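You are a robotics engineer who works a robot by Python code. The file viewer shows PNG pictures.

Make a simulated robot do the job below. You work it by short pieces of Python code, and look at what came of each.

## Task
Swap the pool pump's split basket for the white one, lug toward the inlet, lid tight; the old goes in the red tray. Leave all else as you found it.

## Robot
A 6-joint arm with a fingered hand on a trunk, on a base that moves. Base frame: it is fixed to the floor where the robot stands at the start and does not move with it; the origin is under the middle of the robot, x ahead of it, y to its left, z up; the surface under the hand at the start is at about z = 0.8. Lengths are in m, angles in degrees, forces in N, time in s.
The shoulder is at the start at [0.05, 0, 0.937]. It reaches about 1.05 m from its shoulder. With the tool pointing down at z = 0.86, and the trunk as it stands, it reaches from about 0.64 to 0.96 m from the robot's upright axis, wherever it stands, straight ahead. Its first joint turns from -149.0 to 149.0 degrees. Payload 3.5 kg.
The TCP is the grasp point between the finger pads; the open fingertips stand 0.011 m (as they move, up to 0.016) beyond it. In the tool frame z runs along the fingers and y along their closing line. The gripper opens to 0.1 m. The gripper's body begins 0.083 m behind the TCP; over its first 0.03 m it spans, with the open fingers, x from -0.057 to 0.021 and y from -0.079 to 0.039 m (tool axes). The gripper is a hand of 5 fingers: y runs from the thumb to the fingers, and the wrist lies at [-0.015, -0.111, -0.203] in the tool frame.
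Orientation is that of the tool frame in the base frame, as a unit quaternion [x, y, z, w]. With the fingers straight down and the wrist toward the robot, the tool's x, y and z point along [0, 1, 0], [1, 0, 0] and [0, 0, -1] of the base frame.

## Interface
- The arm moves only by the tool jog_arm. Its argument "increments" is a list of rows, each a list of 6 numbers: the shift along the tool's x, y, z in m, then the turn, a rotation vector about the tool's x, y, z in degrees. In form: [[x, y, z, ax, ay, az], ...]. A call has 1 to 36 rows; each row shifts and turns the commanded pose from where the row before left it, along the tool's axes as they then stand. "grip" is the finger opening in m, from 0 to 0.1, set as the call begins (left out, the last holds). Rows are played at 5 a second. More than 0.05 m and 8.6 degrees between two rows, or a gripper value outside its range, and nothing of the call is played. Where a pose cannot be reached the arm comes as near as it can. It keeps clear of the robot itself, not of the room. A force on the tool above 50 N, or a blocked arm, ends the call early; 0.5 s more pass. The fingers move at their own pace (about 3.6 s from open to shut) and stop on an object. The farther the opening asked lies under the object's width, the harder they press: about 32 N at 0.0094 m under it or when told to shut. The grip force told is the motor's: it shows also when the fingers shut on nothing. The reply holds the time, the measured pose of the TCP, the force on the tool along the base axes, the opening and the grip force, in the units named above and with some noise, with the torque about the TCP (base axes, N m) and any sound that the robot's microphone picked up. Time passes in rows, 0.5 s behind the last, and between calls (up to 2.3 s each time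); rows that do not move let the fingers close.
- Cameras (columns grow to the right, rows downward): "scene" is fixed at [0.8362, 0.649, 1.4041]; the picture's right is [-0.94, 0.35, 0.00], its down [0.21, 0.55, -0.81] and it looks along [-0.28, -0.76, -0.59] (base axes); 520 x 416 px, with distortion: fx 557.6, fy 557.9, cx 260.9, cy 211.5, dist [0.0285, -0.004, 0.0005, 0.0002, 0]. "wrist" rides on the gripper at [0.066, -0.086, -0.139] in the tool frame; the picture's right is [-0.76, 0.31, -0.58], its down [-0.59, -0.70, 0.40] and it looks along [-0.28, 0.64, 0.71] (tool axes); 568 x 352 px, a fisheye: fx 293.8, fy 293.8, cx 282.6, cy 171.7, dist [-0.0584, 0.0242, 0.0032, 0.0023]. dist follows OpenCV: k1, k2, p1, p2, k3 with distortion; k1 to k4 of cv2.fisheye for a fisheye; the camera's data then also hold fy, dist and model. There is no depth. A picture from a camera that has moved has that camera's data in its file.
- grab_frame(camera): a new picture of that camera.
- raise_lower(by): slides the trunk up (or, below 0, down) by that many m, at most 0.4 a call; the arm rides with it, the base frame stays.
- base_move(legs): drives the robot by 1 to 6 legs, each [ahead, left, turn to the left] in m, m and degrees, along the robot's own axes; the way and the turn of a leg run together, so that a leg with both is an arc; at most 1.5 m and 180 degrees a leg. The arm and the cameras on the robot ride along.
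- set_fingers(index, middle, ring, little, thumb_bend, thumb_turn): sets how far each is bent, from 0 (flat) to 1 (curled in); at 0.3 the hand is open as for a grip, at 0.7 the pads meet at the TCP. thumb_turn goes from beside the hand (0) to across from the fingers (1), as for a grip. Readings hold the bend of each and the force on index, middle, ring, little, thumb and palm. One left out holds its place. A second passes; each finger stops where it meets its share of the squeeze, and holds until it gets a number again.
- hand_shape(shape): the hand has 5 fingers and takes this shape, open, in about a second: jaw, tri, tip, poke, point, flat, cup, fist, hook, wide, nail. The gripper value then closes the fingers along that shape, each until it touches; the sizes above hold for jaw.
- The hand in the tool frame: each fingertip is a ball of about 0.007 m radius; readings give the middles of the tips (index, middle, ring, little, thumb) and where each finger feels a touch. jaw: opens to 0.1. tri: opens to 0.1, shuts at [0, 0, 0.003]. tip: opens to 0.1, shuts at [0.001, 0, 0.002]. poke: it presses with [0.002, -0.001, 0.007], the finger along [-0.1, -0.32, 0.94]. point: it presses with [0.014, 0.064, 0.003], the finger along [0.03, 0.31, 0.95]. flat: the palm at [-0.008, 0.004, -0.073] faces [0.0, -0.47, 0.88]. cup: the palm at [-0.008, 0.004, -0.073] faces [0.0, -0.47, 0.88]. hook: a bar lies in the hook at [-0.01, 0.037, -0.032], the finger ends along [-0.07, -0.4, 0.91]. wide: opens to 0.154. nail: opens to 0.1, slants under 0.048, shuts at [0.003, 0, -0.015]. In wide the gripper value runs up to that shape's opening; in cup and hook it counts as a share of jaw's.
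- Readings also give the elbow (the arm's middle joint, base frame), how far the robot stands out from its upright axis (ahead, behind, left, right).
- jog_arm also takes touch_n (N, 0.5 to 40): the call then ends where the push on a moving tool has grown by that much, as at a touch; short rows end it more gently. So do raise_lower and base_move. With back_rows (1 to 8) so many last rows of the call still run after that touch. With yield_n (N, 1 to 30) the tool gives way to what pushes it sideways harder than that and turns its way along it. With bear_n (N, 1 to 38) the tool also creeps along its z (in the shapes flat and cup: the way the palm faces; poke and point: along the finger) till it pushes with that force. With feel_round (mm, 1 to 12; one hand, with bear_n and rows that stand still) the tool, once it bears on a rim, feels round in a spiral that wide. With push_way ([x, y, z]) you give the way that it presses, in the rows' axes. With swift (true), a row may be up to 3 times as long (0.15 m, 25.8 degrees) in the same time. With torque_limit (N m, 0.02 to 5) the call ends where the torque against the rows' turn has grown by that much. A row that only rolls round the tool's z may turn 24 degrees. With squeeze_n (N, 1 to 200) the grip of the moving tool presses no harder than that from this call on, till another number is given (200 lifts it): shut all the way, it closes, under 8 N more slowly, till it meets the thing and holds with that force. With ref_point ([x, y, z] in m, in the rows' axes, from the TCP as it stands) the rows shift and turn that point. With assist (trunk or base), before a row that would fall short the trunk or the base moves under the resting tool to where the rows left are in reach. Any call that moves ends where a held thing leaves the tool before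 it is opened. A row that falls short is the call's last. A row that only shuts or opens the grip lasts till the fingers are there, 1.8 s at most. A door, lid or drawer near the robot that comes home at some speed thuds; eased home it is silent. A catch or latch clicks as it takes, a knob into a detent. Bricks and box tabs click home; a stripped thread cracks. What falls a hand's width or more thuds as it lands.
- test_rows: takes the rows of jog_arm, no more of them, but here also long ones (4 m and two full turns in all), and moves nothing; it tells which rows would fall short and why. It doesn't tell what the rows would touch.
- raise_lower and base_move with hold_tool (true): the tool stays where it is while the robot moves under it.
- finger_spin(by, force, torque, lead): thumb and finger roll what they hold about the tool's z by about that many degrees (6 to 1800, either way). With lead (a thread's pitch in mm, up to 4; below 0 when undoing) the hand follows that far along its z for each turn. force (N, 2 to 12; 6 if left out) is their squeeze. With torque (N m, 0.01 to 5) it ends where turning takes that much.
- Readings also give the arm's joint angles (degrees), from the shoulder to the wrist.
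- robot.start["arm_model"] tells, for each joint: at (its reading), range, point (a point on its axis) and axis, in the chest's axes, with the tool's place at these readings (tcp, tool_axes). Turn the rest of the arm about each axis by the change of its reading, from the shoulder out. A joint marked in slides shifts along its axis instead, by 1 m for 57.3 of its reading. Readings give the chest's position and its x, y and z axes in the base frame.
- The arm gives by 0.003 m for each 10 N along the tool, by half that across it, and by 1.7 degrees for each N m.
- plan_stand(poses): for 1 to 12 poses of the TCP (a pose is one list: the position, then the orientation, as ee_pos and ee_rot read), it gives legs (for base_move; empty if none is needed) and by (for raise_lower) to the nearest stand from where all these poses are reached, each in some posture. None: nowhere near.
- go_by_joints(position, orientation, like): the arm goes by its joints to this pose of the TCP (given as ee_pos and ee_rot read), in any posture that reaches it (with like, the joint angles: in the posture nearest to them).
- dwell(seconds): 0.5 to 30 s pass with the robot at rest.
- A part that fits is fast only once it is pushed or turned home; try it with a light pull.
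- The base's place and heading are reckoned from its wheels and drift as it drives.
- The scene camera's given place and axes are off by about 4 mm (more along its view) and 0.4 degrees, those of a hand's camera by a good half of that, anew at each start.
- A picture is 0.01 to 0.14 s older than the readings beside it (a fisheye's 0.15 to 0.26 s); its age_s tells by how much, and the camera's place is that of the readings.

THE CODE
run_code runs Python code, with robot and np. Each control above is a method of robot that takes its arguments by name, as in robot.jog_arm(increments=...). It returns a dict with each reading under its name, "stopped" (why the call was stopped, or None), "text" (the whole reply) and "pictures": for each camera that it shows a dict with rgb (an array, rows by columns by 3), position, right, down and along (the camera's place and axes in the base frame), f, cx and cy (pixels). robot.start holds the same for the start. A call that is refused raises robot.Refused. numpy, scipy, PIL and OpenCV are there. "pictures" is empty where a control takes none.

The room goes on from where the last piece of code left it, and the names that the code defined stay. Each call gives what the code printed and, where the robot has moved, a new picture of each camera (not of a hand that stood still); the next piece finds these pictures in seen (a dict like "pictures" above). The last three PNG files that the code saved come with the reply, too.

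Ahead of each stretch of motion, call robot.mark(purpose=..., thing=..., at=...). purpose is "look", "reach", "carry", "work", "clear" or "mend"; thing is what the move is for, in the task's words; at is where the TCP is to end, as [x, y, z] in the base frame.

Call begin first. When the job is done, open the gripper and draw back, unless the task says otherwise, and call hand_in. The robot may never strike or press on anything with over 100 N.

Request:
begin()

```text
The code runs in /workdir/runs/start0.
t: 0.0
ee_pos: [0.7341, 0.1036, 1.0558]
ee_rot: [0.707, 0.707, 0.0, 0.0]
ft_force: [-0.3, 0.6, 0.2]
moment: [0.02, -0.04, -0.04]
opening: 0.0994
grasp_force: 0.1
shape: jaw
bend: [0.3, 0.3, 0.3, 0.3, 0.3, 0.98]
finger forces: [0.0, 0.0, 0.0, 0.1, 0.1, 0.0]
fingertips: [[0.006, 0.0554, 0.0], [-0.0115, 0.0565, 0.0043], [-0.0277, 0.057, 0.0004], [-0.0435, 0.0531, -0.0222], [0.0007, -0.0578, 0.0038]]
joint angles: [-8.7, 119.1, 0.0, 10.6, -5.3, -82.4, 7.7]
elbow: [0.5386, 0.0768, 1.2124]
trunk travel left (down, up): [-0.432, 0.278]
robot x, y, heading: [0.0002, -0.0013, -0.0]
stands out: [0.806, 0.31, 0.31, 0.31]
chest position: [-0.0001, 0.0004, 0.9365]
chest axes: [[1.0, 0.0, 0.0006], [0.0, 1.0, -0.0009], [-0.0006, 0.0009, 1.0]]
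at 0 s; pictures: scene, wrist
```

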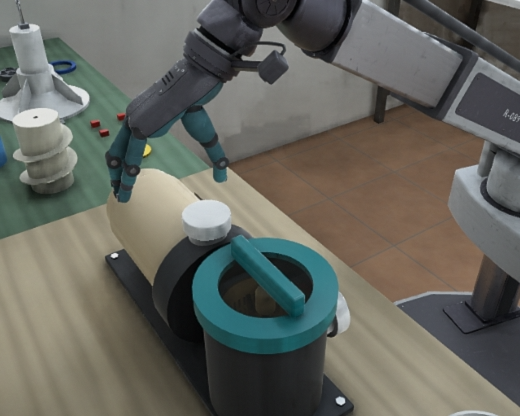

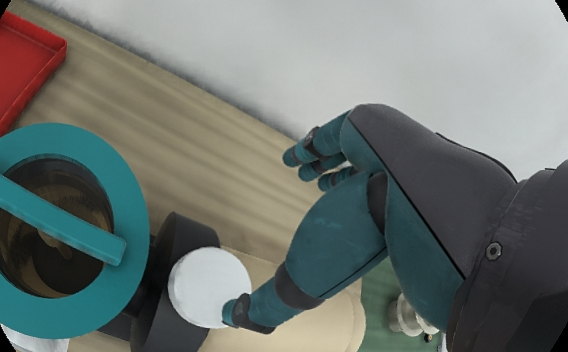

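```python
import json
from PIL import Image
s=robot.start
print(s.keys())
print(s['arm_model'])
for k,p in s['pictures'].items():
    print(k,{a:b for a,b in p.items() if a!='rgb'})
    im=Image.fromarray(p['rgb']); im.resize((im.width*3,im.height*3),Image.LANCZOS).save(k+'0.png')
```

```text
dict_keys(['stopped', 'text', 't', 'ee_pos', 'ee_rot', 'ft_force', 'moment', 'opening', 'grasp_force', 'shape', 'bend', 'finger forces', 'fingertips', 'joint angles', 'elbow', 'trunk travel left (down, up)', 'robot x, y, heading', 'stands out', 'chest position', 'chest axes', 'pictures', 'arm_model'])
{'at': [-8.7, 119.06, 0.0, 10.59, -5.27, -82.41, 7.67], 'range': [[-147.0, 147.0], [38.0, 138.0], [0.0, 0.0], [0.0, 19.0], [-164.0, 164.0], [-115.0, 115.0], [-172.0, 172.0]], 'point': [[0.0504, -0.0007, -0.1297], [0.0505, -0.0008, 0.0003], [0.3617, 0.0466, 0.175], [0.5387, 0.0736, 0.2744], [0.5387, 0.0736, 0.2744], [0.6251, 0.0868, 0.323], [0.6642, 0.0869, 0.271]], 'axis': [[-0.0006, 0.0009, -1.0], [0.1513, -0.9885, -0.0009], [0.0, 0.0, 0.0], [0.8643, 0.1318, 0.4854], [0.8643, 0.1318, 0.4854], [0.1065, -0.9911, 0.0794], [0.6014, 0.0007, -0.7989]], 'slides': [False, False, False, True, False, False, False], 'tcp': [0.7362, 0.102, 0.12], 'tool_axes': [[0.0001, 1.0, 0.0009], [1.0, -0.0001, -0.0005], [-0.0005, 0.0009, -1.0]]}
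scene {'position': array([0.8362, 0.649 , 1.4041]), 'right': array([-0.9362,  0.3515,  0.    ]), 'down': array([ 0.2065,  0.5499, -0.8093]), 'along': array([-0.2845, -0.7577, -0.5874]), 'f': 557.6, 'cx': 260.9, 'cy': 211.5, 'fy': 557.9, 'dist': array([ 0.0285, -0.004 ,  0.0005,  0.0002,  0.    ]), 'model': 'radial', 'age_s': 0.045}
wrist {'position': array([0.6483, 0.171 , 1.1941]), 'right': array([ 0.3072, -0.7577,  0.5758]), 'down': array([-0.7043, -0.5879, -0.3979]), 'along': array([ 0.64  , -0.2833, -0.7142]), 'f': 293.8, 'cx': 282.6, 'cy': 171.7, 'fy': 293.8, 'dist': array([-0.0584,  0.0242,  0.0032,  0.0023]), 'model': 'fisheye', 'age_s': 0.254}
at 0 s; pictures: scene0.png, wrist0.png
```

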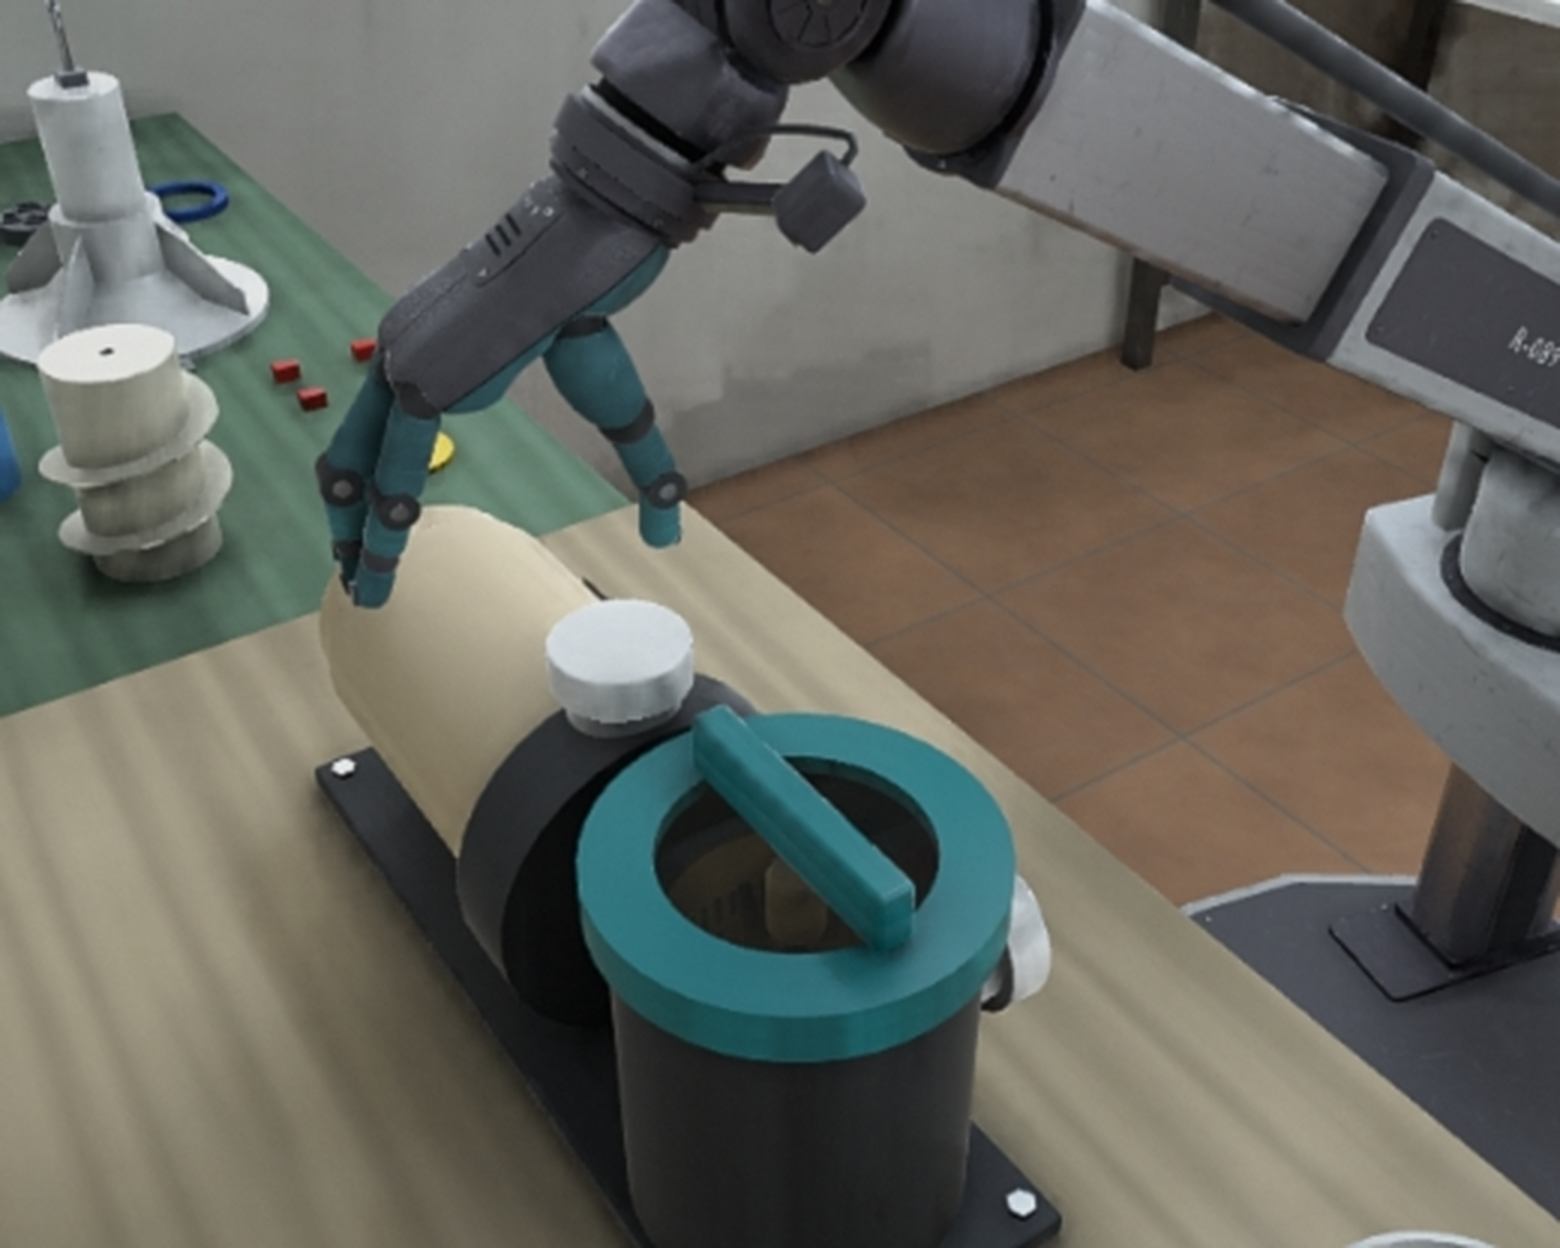

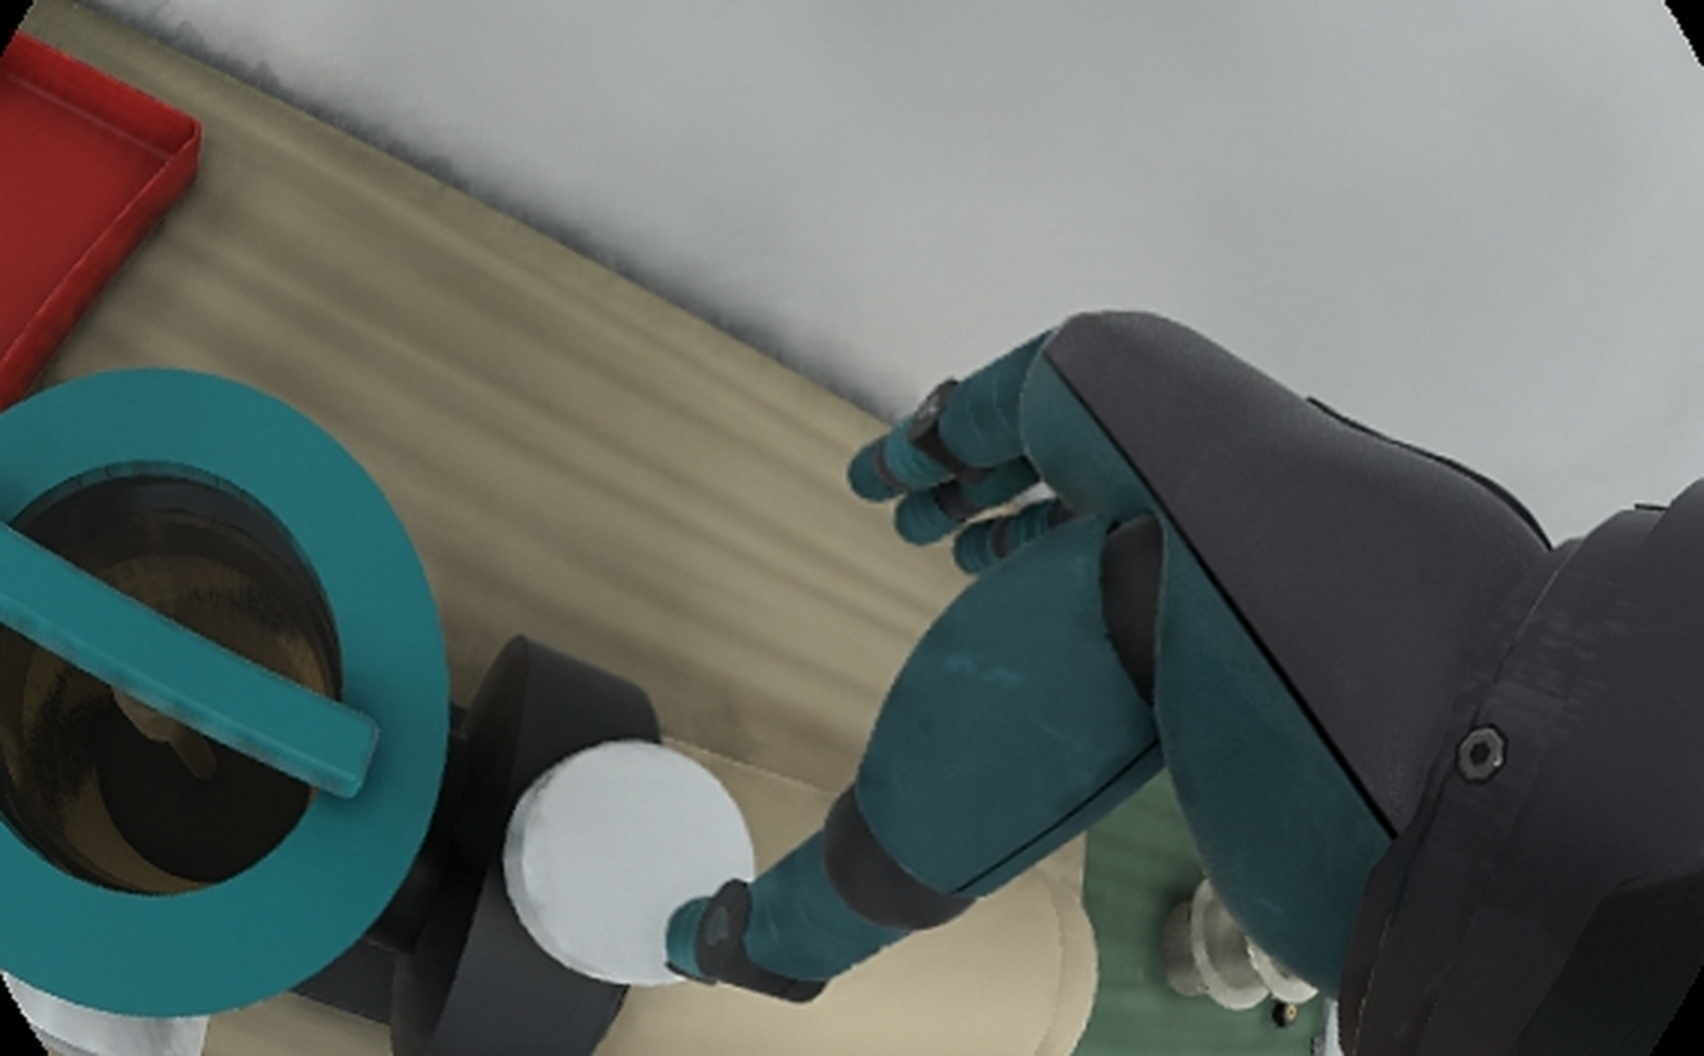

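```python
import cv2
from scipy.spatial.transform import Rotation as R
from scipy.optimize import least_squares
def Kof(p): return np.array([[p['f'],0,p['cx']],[0,p.get('fy',p['f']),p['cy']],[0,0,1.]])
def Rof(p): return np.stack([p['right'],p['down'],p['along']],1)
def ray(p,uv):
    uv=np.array(uv,float).reshape(-1,1,2)
    if p['model']=='fisheye': n=cv2.fisheye.undistortPoints(uv,Kof(p),np.array(p['dist'],float))
    else: n=cv2.undistortPoints(uv,Kof(p),np.array(p['dist'],float))
    n=n.reshape(-1,2); d=np.c_[n,np.ones(len(n))]@Rof(p).T
    return (d/np.linalg.norm(d,axis=1)[:,None])
def proj(p,X):
    X=np.array(X,float).reshape(-1,3); c=(X-p['position'])@Rof(p)
    if p['model']=='fisheye':
        r=np.hypot(c[:,0],c[:,1]); th=np.arctan2(r,c[:,2]); k=p['dist']
        td=th*(1+k[0]*th**2+k[1]*th**4+k[2]*th**6+k[3]*th**8)
        return np.c_[p['f']*td*c[:,0]/np.maximum(r,1e-9)+p['cx'],p['fy']*td*c[:,1]/np.maximum(r,1e-9)+p['cy']]
    uv,_=cv2.projectPoints(c.reshape(-1,1,3),np.zeros(3),np.zeros(3),Kof(p),np.array(p['dist'],float))
    return uv.reshape(-1,2)
def onz(p,uv,z):
    d=ray(p,uv); t=(z-p['position'][2])/d[:,2]
    return p['position']+d*t[:,None]
def tri(*obs):
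    A=np.zeros((3,3));b=np.zeros(3);L=[]
    for p,uv in obs:
        d=ray(p,uv)[0];M=np.eye(3)-np.outer(d,d);A+=M;b+=M@p['position'];L.append((M,p['position']))
    X=np.linalg.solve(A,b)
    return X,[round(float(np.linalg.norm(M@(X-o))),4) for M,o in L]
np.set_printoptions(precision=4,suppress=True,linewidth=150)
S0=s['pictures']['scene'];W0=s['pictures']['wrist']
def u3(*a): return (np.array(a,float).reshape(-1,2)+0.5)/3-0.5
print('white cap',tri((S0,u3(619,641)),(W0,u3(637,860))))
print('bar end',tri((S0,u3(712,712)),(W0,u3(366,757))))
# lid circle
sl=u3(578,860, 600,795, 660,740, 800,713, 900,733, 980,785,1016,865,990,945,900,1003,800,1017,700,1000,620,950)
wl=u3(0,412, 70,378,150,367,250,384,340,445,410,550,448,690,435,810,385,920,290,992,170,1017,70,1003)
def fitc(obs,x0):
    def f(x):
        return np.concatenate([np.linalg.norm(onz(p,uv,x[2])[:,:2]-x[:2],axis=1)-x[3] for p,uv in obs])
    r=least_squares(f,x0); return r.x,np.abs(r.fun).max()
print(fitc([(S0,sl),(W0,wl)],[0.7,0.25,1.0,0.07]))
si=u3(654,858,680,800,800,756,900,787,940,858,910,912,800,953,700,925)
wi=u3(10,522,70,475,150,460,230,480,300,550,340,650,310,810,240,875,150,895,70,880)
print(fitc([(S0,si),(W0,wi)],[0.7,0.25,1.0,0.05]))
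print('tray',onz(W0,u3(200,125,20,35,0,370),0.83),onz(W0,u3(195,180,20,400),0.8))
print('table edge',onz(S0,u3(680,497,1560,1220,0,715),0.8),onz(W0,u3(80,0,500,205,880,425),0.8))
print('white basket',onz(S0,u3(1420,1234),0.88))
print('bolts',onz(S0,u3(343,767,1021,1203),0.815))
```

```text
white cap (array([0.7012, 0.1048, 0.9956]), [0.0033, 0.0033])
bar end (array([0.6841, 0.1725, 1.005 ]), [0.0023, 0.0023])
(array([0.6716, 0.2302, 0.9811, 0.0798]), np.float64(0.004159900890757115))
(array([0.6712, 0.2303, 0.9818, 0.052 ]), np.float64(0.003459722859547598))
tray [[0.9089 0.4717 0.83  ]
 [0.874  0.6256 0.83  ]
 [0.7333 0.4259 0.83  ]] [[0.8987 0.4612 0.8   ]
 [0.7372 0.4246 0.8   ]]
table edge [[ 0.5535 -0.3086  0.8   ]
 [ 0.388   0.3662  0.8   ]
 [ 0.992  -0.2158  0.8   ]] [[0.9446 0.6671 0.8   ]
 [1.028  0.3106 0.8   ]
 [1.0857 0.0205 0.8   ]]
white basket [[0.4978 0.3913 0.88  ]]
bolts [[ 0.8161 -0.0815  0.815 ]
 [ 0.5987  0.2914  0.815 ]]
at 0 s; pictures: none, as the robot has not moved
```

```python
def grab(cam,n=6):
    ps=[robot.grab_frame(camera=cam) for i in range(n)]
    ps=[(p['pictures'][cam] if 'pictures' in p else p) for p in ps]
    q=dict(ps[-1]); q['rgb']=np.mean([p['rgb'].astype(float) for p in ps],0).round().astype(np.uint8)
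    for k in ['position','right','down','along']: q[k]=np.mean([p[k] for p in ps],0)
    return q
def crop(p,box,k,name,gamma=1.0,pts=None,lines=None,grid=True):
    x0,y0,x1,y1=box
    a=p['rgb'][y0:y1,x0:x1].astype(float)/255
    a=(a**gamma*255).astype(np.uint8)
    a=cv2.resize(a,None,fx=k,fy=k,interpolation=cv2.INTER_CUBIC)
    T=lambda uv:((np.array(uv).reshape(-1,2)-[x0,y0]+0.5)*k-0.5)
    if grid:
        st=20 if k<6 else 10
        for x in range((x0+st-1)//st*st,x1,st):
            X=int(round(T([x,0])[0,0])); cv2.line(a,(X,0),(X,8),(255,255,0),1); cv2.putText(a,str(x),(X-12,22),0,0.4,(255,255,0),1)
            for y in range((y0+st-1)//st*st,y1,st):
                Y=int(round(T([0,y])[0,1])); cv2.circle(a,(X,Y),1,(255,255,0),-1)
        for y in range((y0+st-1)//st*st,y1,st):
            Y=int(round(T([0,y])[0,1])); cv2.putText(a,str(y),(2,Y+4),0,0.4,(255,255,0),1)
    for L in (lines or []):
        uv=T(proj(p,L)); cv2.polylines(a,[(uv*16).round().astype(np.int32)],False,(255,0,255),1,cv2.LINE_AA,4)
    if pts is not None:
        for uv in T(proj(p,pts)): cv2.circle(a,tuple(int(v) for v in uv.round()),3,(255,0,0),-1)
    Image.fromarray(a).save(name)
def circ(c,r,z,n=72):
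    t=np.linspace(0,2*np.pi,n+1); return np.c_[c[0]+r*np.cos(t),c[1]+r*np.sin(t),np.full(n+1,z)]
S0=grab('scene',10);W0=grab('wrist',10)
Rt=R.from_quat(s['ee_rot']); tips=Rt.apply(s['fingertips'])+s['ee_pos']
crop(S0,(180,190,370,380),7,'a.png',0.7)
crop(W0,(0,110,260,352),5,'b.png',0.7,pts=tips)
crop(S0,(90,130,250,280),7,'c.png',0.7,pts=tips)
```

```text
at 0 s; pictures: a.png, b.png, c.png
```

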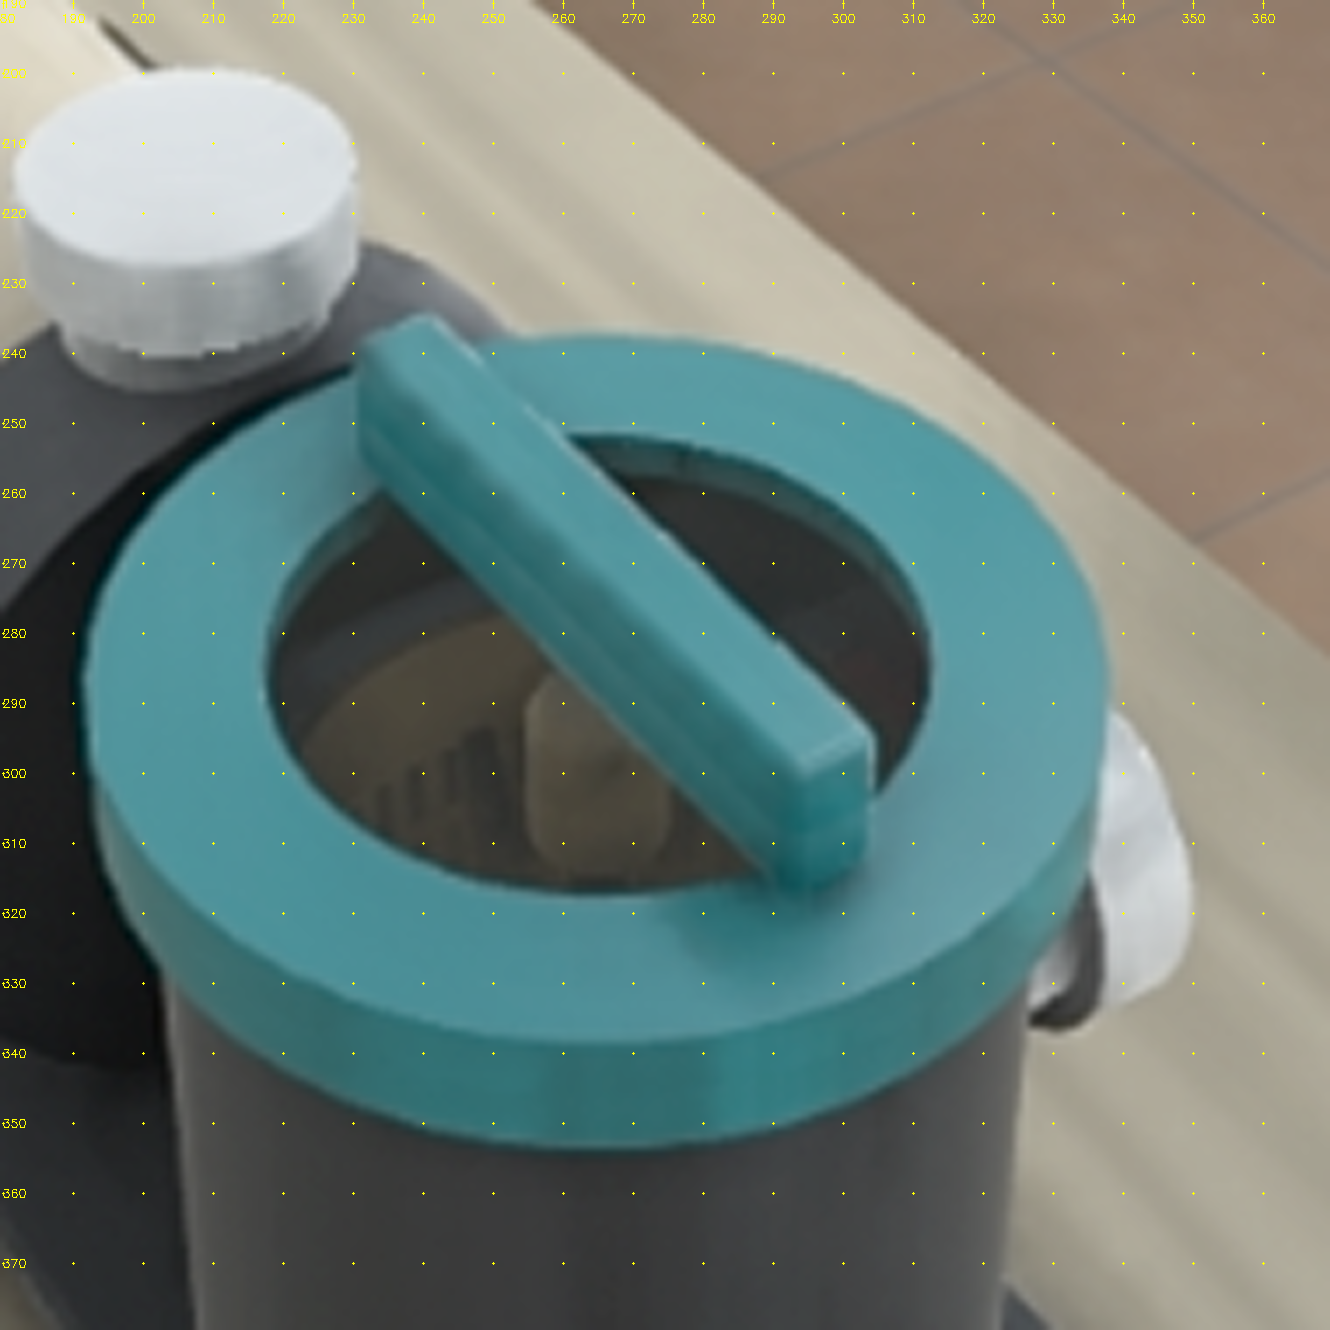

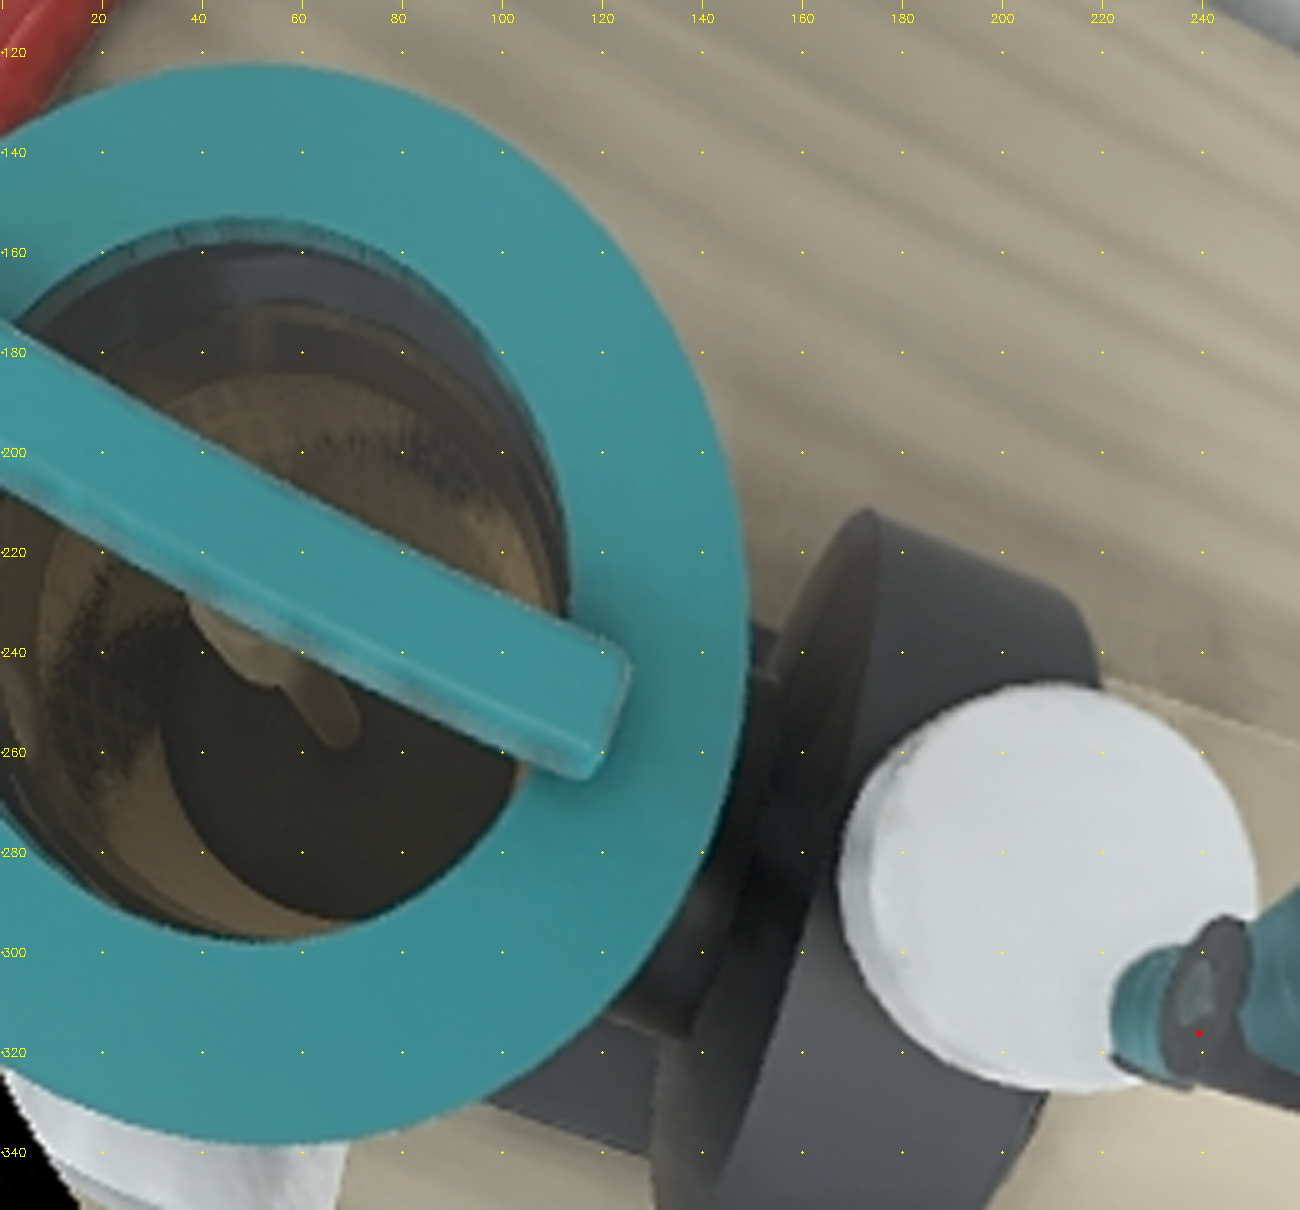

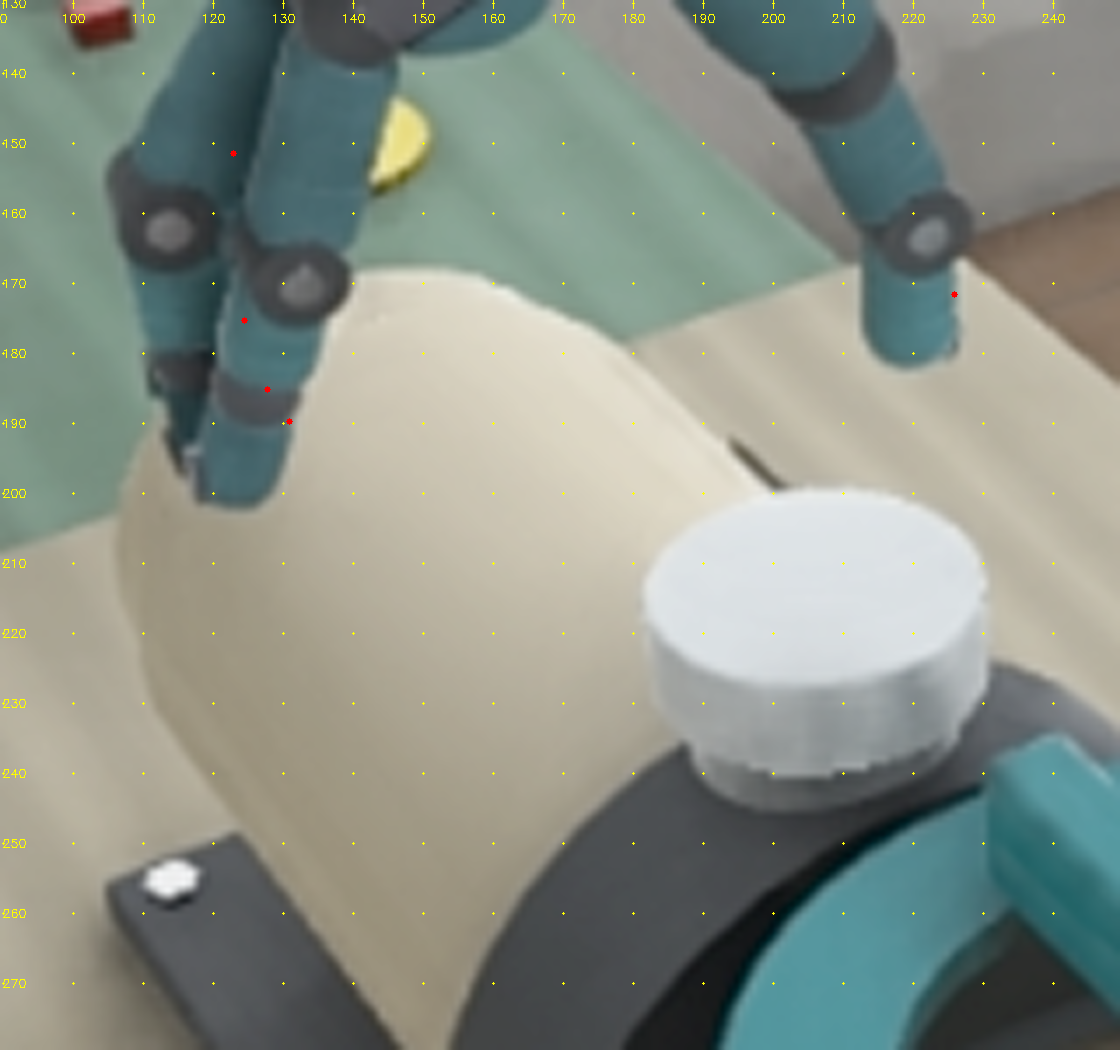

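```python
crop(W0,(260,110,380,220),8,'b.png',0.7,pts=tips)
crop(W0,(200,260,300,352),8,'c.png',0.7,pts=tips)
print(proj(W0,tips),proj(S0,tips))
from scipy.ndimage import map_coordinates, gaussian_filter
def snap(p,uv,nrm,w=3):
    img=gaussian_filter(p['rgb'].astype(float),(0.6,0.6,0)); ts=np.arange(-w,w+.01,0.1); out=[];st=[]
    for a,n in zip(uv,nrm):
        P=a+ts[:,None]*n
        v=np.stack([map_coordinates(img[...,c],[P[:,1],P[:,0]],order=1,mode='nearest') for c in range(3)],1)
        g=np.linalg.norm(v[10:]-v[:-10],axis=1); i=g.argmax(); out.append(P[i+5]); st.append(g[i])
    return np.array(out),np.array(st)
def snapcirc(p,c,r,z,a0=0,a1=360,n=48,w=3,thr=8):
    t=np.radians(np.linspace(a0,a1,n)); f=lambda t:np.c_[c[0]+r*np.cos(t),c[1]+r*np.sin(t),np.full(len(t),z)]
    uv=proj(p,f(t)); d=proj(p,f(t+0.01))-uv; d/=np.linalg.norm(d,axis=1)[:,None]; nr=np.c_[-d[:,1],d[:,0]]
    H,Wd=p['rgb'].shape[:2]; ok=(uv[:,0]>w+1)&(uv[:,0]<Wd-w-2)&(uv[:,1]>w+1)&(uv[:,1]<H-w-2)
    o,st=snap(p,uv[ok],nr[ok],w); return o[st>thr]
def fit1(p,uv,z):
    X=onz(p,uv,z)[:,:2]
    r=least_squares(lambda x:np.linalg.norm(X-x[:2],axis=1)-x[2],[*X.mean(0),0.05],loss='soft_l1',f_scale=0.0005); return r.x,r.fun
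E={}
for nm,p,uv in [('sl',S0,sl),('si',S0,si),('wl',W0,wl),('wi',W0,wi)]:
    x,_=fit1(p,uv,0.982); e=snapcirc(p,x[:2],x[2],0.982,w=2); x,res=fit1(p,e,0.982); E[nm]=e[np.abs(res)<0.001]; print(nm,x,len(e),len(E[nm]),res.std())
```

```text
[[297.1805 159.8829]
 [311.6763 175.6478]
 [330.7785 185.7599]
 [366.2181 190.6553]
 [239.4684 316.2914]] [[130.9002 189.7762]
 [127.777  185.1507]
 [124.4927 175.2936]
 [122.7946 151.4492]
 [225.8785 171.5682]]
sl [0.6742 0.2297 0.0797] 47 42 0.0005991180557041194
si [0.674  0.2298 0.0523] 41 40 0.00043154430038912814
wl [0.6687 0.2317 0.08  ] 33 33 0.00017089229819937217
wi [0.6688 0.2319 0.0525] 35 34 0.0002939628961416359
at 0 s; pictures: b.png, c.png
```

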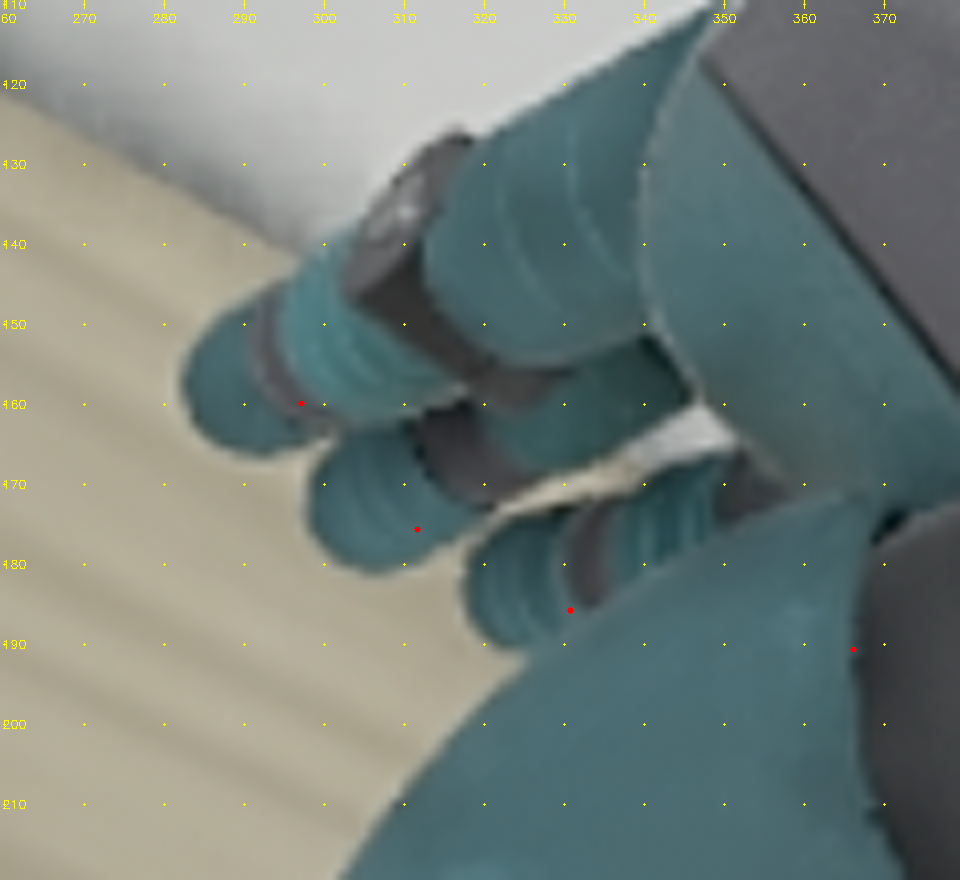

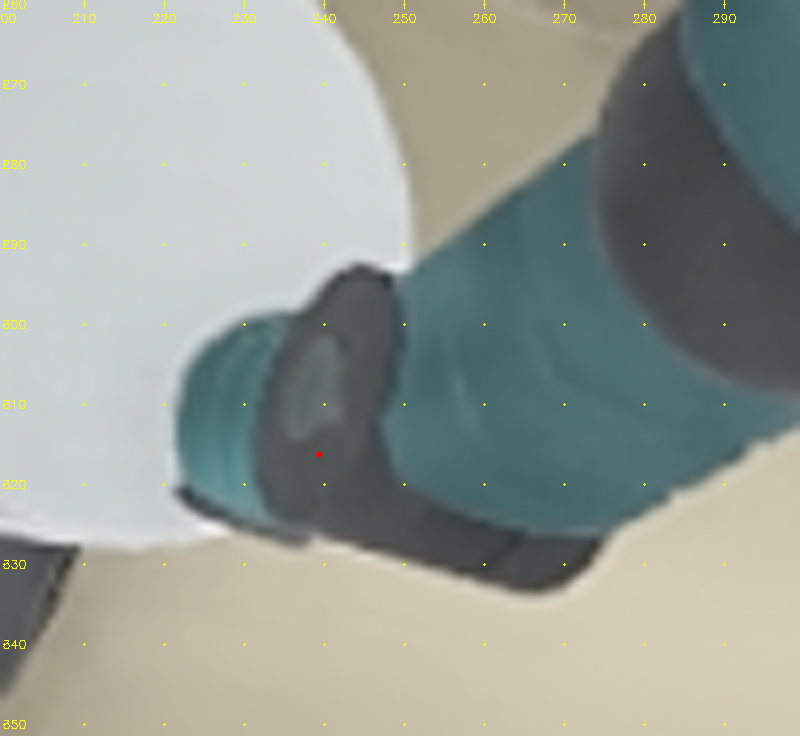

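```python
CAL={'scene':np.zeros(6),'wrist':np.zeros(6)}
def cor(p,c=None):
    if c is None: c=CAL['wrist' if p['model']=='fisheye' else 'scene']
    q=dict(p); M=Rof(p); U,_,Vt=np.linalg.svd(M); M=U@Vt
    q['position']=p['position']+M@c[:3]; M2=M@R.from_rotvec(c[3:]).as_matrix()
    q['right'],q['down'],q['along']=M2.T; return q
def circres(p,uv,c,r,z):
    X=onz(p,uv,z); d=X[:,:2]-c[:2]; n=np.linalg.norm(d,axis=1); 
    return (n-r)
def f(x):
    S=cor(S0,x[:6]);W=cor(W0,x[6:12]);c=x[12:15];ro,ri=x[15:17]
    r=[x[:3]/[.004,.004,.007],x[3:6]/np.radians(.4),x[6:9]/[.0025,.0025,.004],x[9:12]/np.radians(.25)]
    r.append(((proj(W,tips[[0,1,2,4]])-[[291.5,157],[306.8,172.3],[326,182],[235,312]])/1.0).ravel())
    r.append(((proj(S,tips[[0,4]])-[[123.8,196],[219.3,175.8]])/0.8).ravel())
    for nm,p,rr in [('sl',S,ro),('si',S,ri),('wl',W,ro),('wi',W,ri)]: r.append(circres(p,E[nm],c,rr,c[2])/0.001)
    return np.concatenate(r)
r=least_squares(f,np.r_[np.zeros(12),.67,.23,.982,.08,.052],x_scale=0.01); x=r.x
print(x[:3],np.degrees(x[3:6]),x[6:9],np.degrees(x[9:12]),x[12:],np.sqrt(np.diag(np.linalg.inv(r.jac.T@r.jac)))[12:]); print(r.fun[:24])
CAL['scene']=x[:6];CAL['wrist']=x[6:12];LID=x[12:15].copy()
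S=cor(S0);W=cor(W0)
for z in [1.003,1.006,1.009]:
    print(z,onz(S,[[231,238.5],[241,234.5],[304,295],[294,299.5]],z),onz(W,[[126,240],[118,261],[0,173],[0,200]],z))
print(onz(S,[[231,253],[291,316.5],[303,313]],LID[2]))
print('cap',tri((S,[206.3,213.3]),(W,[212.5,286])))
```

```text
[ 0.0023 -0.003   0.0048] [0.2264 0.3823 0.3696] [ 0.0028  0.0017 -0.0019] [-0.1114  0.1426  0.1715] [0.6674 0.2284 0.9867 0.0791 0.0519] [0.0007 0.0009 0.0013 0.0006 0.0004]
[ 0.5696 -0.7442  0.69    0.5659  0.9558  0.9239  1.1022  0.6951 -0.4702 -0.4455  0.5704  0.686   0.8945 -0.0561  0.2051  0.3328  0.102   0.6657
 -0.5701 -0.6723 -0.0346 -0.8273  0.5319  0.5577]
1.003 [[0.6834 0.1622 1.003 ]
 [0.6702 0.1593 1.003 ]
 [0.6436 0.2764 1.003 ]
 [0.6557 0.2786 1.003 ]] [[0.6899 0.1724 1.003 ]
 [0.6747 0.1698 1.003 ]
 [0.6675 0.2735 1.003 ]
 [0.6543 0.2602 1.003 ]]
1.006 [[0.6845 0.1658 1.006 ]
 [0.6714 0.163  1.006 ]
 [0.645  0.2792 1.006 ]
 [0.657  0.2814 1.006 ]] [[0.6892 0.1723 1.006 ]
 [0.6743 0.1698 1.006 ]
 [0.6672 0.2718 1.006 ]
 [0.6542 0.2588 1.006 ]]
1.009 [[0.6856 0.1694 1.009 ]
 [0.6726 0.1666 1.009 ]
 [0.6464 0.2819 1.009 ]
 [0.6583 0.2841 1.009 ]] [[0.6886 0.1722 1.009 ]
 [0.6739 0.1698 1.009 ]
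 [0.6669 0.2702 1.009 ]
 [0.6541 0.2574 1.009 ]]
[[0.686  0.1681 0.9867]
 [0.6611 0.2847 0.9867]
 [0.6477 0.2847 0.9867]]
cap (array([0.6958, 0.1053, 1.0035]), [0.0003, 0.0003])
at 0 s; pictures: none, as the robot has not moved
```

```python
AM=s['arm_model']
def fk(q,chest):
    T=np.eye(4); pts=[]
    for i in range(7):
        a=np.array(AM['axis'][i]);p=np.array(AM['point'][i]);d=q[i]-AM['at'][i];M=np.eye(4)
        if np.linalg.norm(a)>0:
            a=a/np.linalg.norm(a)
            if AM['slides'][i]: M[:3,3]=a*d/57.3
            else:
                Q=R.from_rotvec(a*np.radians(d)).as_matrix();M[:3,:3]=Q;M[:3,3]=p-Q@p
        T=T@M; pts.append(T[:3,:3]@p+T[:3,3]+chest)
    return T[:3,:3]@AM['tcp']+T[:3,3]+chest, R.from_matrix(T[:3,:3]@np.array(AM['tool_axes']).T), np.array(pts)
R0=R.from_matrix([[0,1,0],[1,0,0],[0,0,-1]])
def Rz(psi): return R.from_euler('z',psi,degrees=True)*R0
def ik(p,Rr,q0,chest):
    idx=[0,1,3,4,5,6]
    def f(x):
        q=np.zeros(7);q[idx]=x;P,Q,_=fk(q,chest);return np.r_[(P-p)*5,(Q*Rr.inv()).as_rotvec()]
    r=least_squares(f,np.array(q0)[idx]);q=np.zeros(7);q[idx]=r.x
    ok=all(AM['range'][i][0]<=q[i]<=AM['range'][i][1] for i in idx) and r.cost<1e-8
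    return q,ok
for dz in [0,0.15,0.26]:
    ch=np.array([0,0,0.9365+dz]);print('dz',dz)
    for sg in [1,-1]:
        q=np.array(AM['at'])
        for d in range(0,200,10):
            q,ok=ik(np.r_[LID[:2],1.003],Rz(13+sg*d),q,ch)
            if d%30==0 or not ok: print(13+sg*d,q.round(0),ok)
            if not ok: break
```

```text
dz 0
13 [-20. 116.   0.   7.  -5. -80.   7.] True
43 [-15. 116.   0.   8.  17. -82. -26.] True
73 [-11. 114.   0.  11.  32. -94. -54.] True
103 [ -11.  112.    0.   14.   39. -109.  -78.] True
123 [ -12.  111.    0.   16.   40. -119.  -94.] False
13 [-20. 116.   0.   7.  -5. -80.   7.] True
-17 [-26. 116.   0.   8. -24. -87.  38.] True
-47 [ -30.  114.    0.   11.  -37. -101.   65.] True
-77 [ -30.  112.    0.   14.  -41. -118.   89.] False
dz 0.15
13 [-20. 102.   0.   5.  -5. -66.   8.] True
43 [-15. 102.   0.   6.  18. -69. -30.] True
73 [-11. 101.   0.   8.  32. -83. -61.] True
103 [-11. 100.   0.  11.  38. -99. -86.] True
133 [ -13.   99.    0.   14.   35. -115. -109.] False
13 [-20. 102.   0.   5.  -5. -66.   8.] True
-17 [-26. 102.   0.   5. -25. -75.  44.] True
-47 [-30. 101.   0.   8. -36. -91.  73.] True
-77 [ -30.  100.    0.   11.  -37. -108.   98.] True
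-97 [ -29.  100.    0.   13.  -34. -119.  114.] False
dz 0.26
13 [-20.  91.   0.   4.  -5. -54.   9.] True
43 [-15.  91.   0.   5.  19. -59. -34.] True
73 [-11.  91.   0.   7.  33. -74. -66.] True
103 [-11.  91.   0.  11.  37. -92. -91.] True
133 [ -13.   91.    0.   14.   33. -108. -115.] True
153 [ -15.   91.    0.   15.   27. -117. -131.] False
13 [-20.  91.   0.   4.  -5. -54.   9.] True
-17 [-26.  91.   0.   5. -27. -65.  49.] True
-47 [-30.  91.   0.   7. -36. -83.  79.] True
-77 [ -30.   91.    0.   11.  -36. -101.  103.] True
-107 [ -28.   91.    0.   14.  -28. -116.  128.] False
at 0 s; pictures: none, as the robot has not moved
```

```python
from scipy.spatial.transform import Slerp
last=s
def upd(r,full=False):
    global last
    last=r
    Q=R.from_quat(r['ee_rot']); e=(Q*R0.inv()).as_euler('ZYX',degrees=True)
    if full: print(r['text'])
    else:
        print('t',r['t'],'pos',np.array(r['ee_pos']),'ypr',e.round(1),'F',r['ft_force'],'M',r['moment'],'open',r['opening'],'gf',r['grasp_force'],'ff',r['finger forces'],'stop',r['stopped'])
        for l in r['text'].split('\n'):
            if l.split(':')[0] not in s and l.strip(): print('   >',l)
    return r
def pose(): return np.array(last['ee_pos'],float),R.from_quat(last['ee_rot'])
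def torows(P,Q,path):
    rows=[]
    for p,q in path:
        rows.append([*Q.inv().apply(p-P),*(Q.inv()*q).as_rotvec(degrees=True)]);P,Q=p,q
    return [[float(v) for v in r] for r in rows]
def mkpath(wps,start=None,v=0.04,w=8.0,blend=1.0):
    P,Q=start or pose()
    Ps=[P]+[np.array(p,float) for p,_ in wps];Qs=[Q]+[q for _,q in wps]
    d=[max(np.linalg.norm(Ps[i+1]-Ps[i])/v,np.degrees((Qs[i].inv()*Qs[i+1]).magnitude())/w,1e-3) for i in range(len(wps))]
    T=np.r_[0,np.cumsum(d)];sl=Slerp(T,R.concatenate(Qs));Ps=np.array(Ps)
    n=int(np.ceil(T[-1]+2*blend));out=[]
    for t in np.linspace(-blend,T[-1]+blend,n+1)[1:]:
        ts=np.clip(t+np.linspace(-blend,blend,21),0,T[-1])
        out.append((np.array([np.interp(ts,T,Ps[:,k]).mean() for k in range(3)]),sl(ts).mean()))
    return torows(P,Q,out)
def go(wps,start=None,v=0.04,w=8.0,blend=1.0,test=False,**kw):
    rows=mkpath(wps,start,v,w,blend)
    if test: print(len(rows),robot.test_rows(increments=rows[:36])['text']);return
    for i in range(0,len(rows),36):
        r=upd(robot.jog_arm(increments=rows[i:i+36],**kw))
        if r['stopped']: break
    return r
robot.mark(purpose='reach',thing='lid',at=[0.667,0.228,1.003])
upd(robot.raise_lower(by=0.26,hold_tool=True),True)
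go([([LID[0],LID[1],1.04],Rz(13))],grip=0.05)
print(last['text'])
S1=grab('scene');W1=grab('wrist');L1=last
def bar(c,psi,z,l=0.06,w=0.0075):
    Q=R.from_euler('z',psi,degrees=True);return Q.apply([[w,l,0],[-w,l,0],[-w,-l,0],[w,-l,0],[w,l,0]])+[c[0],c[1],z]
def tipsw(r=None):
    r=r or last; return R.from_quat(r['ee_rot']).apply(r['fingertips'])+r['ee_pos']
ln=[circ(LID,0.0791,LID[2]),circ(LID,0.0519,LID[2]),bar(LID,13,1.01)]
crop(cor(W1),(0,0,568,352),3,'a.png',0.8,tipsw(),ln);crop(cor(S1),(160,140,380,380),5,'b.png',0.8,tipsw(),ln)
```

```text
t: 4.5
ee_pos: [0.7356, 0.1033, 1.0561]
ee_rot: [0.707, 0.707, 0.0, 0.002]
ft_force: [0.2, -0.2, 0.1]
moment: [0.01, 0.03, -0.01]
opening: 0.0994
grasp_force: 0.0
shape: jaw
bend: [0.3, 0.3, 0.3, 0.3, 0.3, 0.98]
finger forces: [0.0, 0.0, 0.0, 0.1, 0.0, 0.0]
fingertips: [[0.006, 0.0554, 0.0], [-0.0115, 0.0565, 0.0043], [-0.0277, 0.057, 0.0004], [-0.0435, 0.0531, -0.0222], [0.0007, -0.0578, 0.0038]]
joint angles: [-8.7, 96.0, 0.0, 6.0, -6.1, -59.5, 10.0]
elbow: [0.5266, 0.0738, 1.2494]
trunk travel left (down, up): [-0.692, 0.018]
robot x, y, heading: [0.0002, -0.0013, -0.0]
stands out: [0.806, 0.31, 0.31, 0.31]
chest position: [-0.0013, 0.0014, 1.1963]
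chest axes: [[1.0, 0.0, 0.0005], [0.0, 1.0, -0.0009], [-0.0005, 0.0009, 1.0]]
t 6.8 pos [0.6687 0.2271 1.0423] ypr [13.1  0.2  0.3] F [0.3, -0.3, -0.7] M [-0.01, -0.02, -0.02] open 0.0502 gf 0.0 ff [0.0, 0.0, 0.0, 0.0, 0.0, 0.0] stop None
   > joints allow a turn about the tool's z of: [110.0, -70.0]
t: 6.8
ee_pos: [0.6687, 0.2271, 1.0423]
ee_rot: [0.622, 0.783, 0.0, -0.003]
ft_force: [0.3, -0.3, -0.7]
moment: [-0.01, -0.02, -0.02]
opening: 0.0502
grasp_force: 0.0
shape: jaw
bend: [0.5, 0.5, 0.49, 0.5, 0.51, 1.0]
finger forces: [0.0, 0.0, 0.0, 0.0, 0.0, 0.0]
fingertips: [[0.0051, 0.0316, 0.0039], [-0.0113, 0.0318, 0.004], [-0.0271, 0.0337, 0.0018], [-0.0425, 0.0342, -0.0128], [0.0001, -0.0335, 0.0029]]
joint angles: [-19.8, 94.9, 0.0, 4.0, -4.4, -58.4, 7.9]
elbow: [0.4733, 0.1516, 1.2364]
joints allow a turn about the tool's z of: [110.0, -70.0]
trunk travel left (down, up): [-0.692, 0.018]
robot x, y, heading: [0.0002, -0.0013, -0.0]
stands out: [0.733, 0.31, 0.31, 0.31]
chest position: [-0.0014, 0.0017, 1.1963]
chest axes: [[1.0, 0.0, 0.0007], [0.0, 1.0, -0.0011], [-0.0007, 0.0011, 1.0]]
at 7 s; pictures: scene, wrist, a.png, b.png
```

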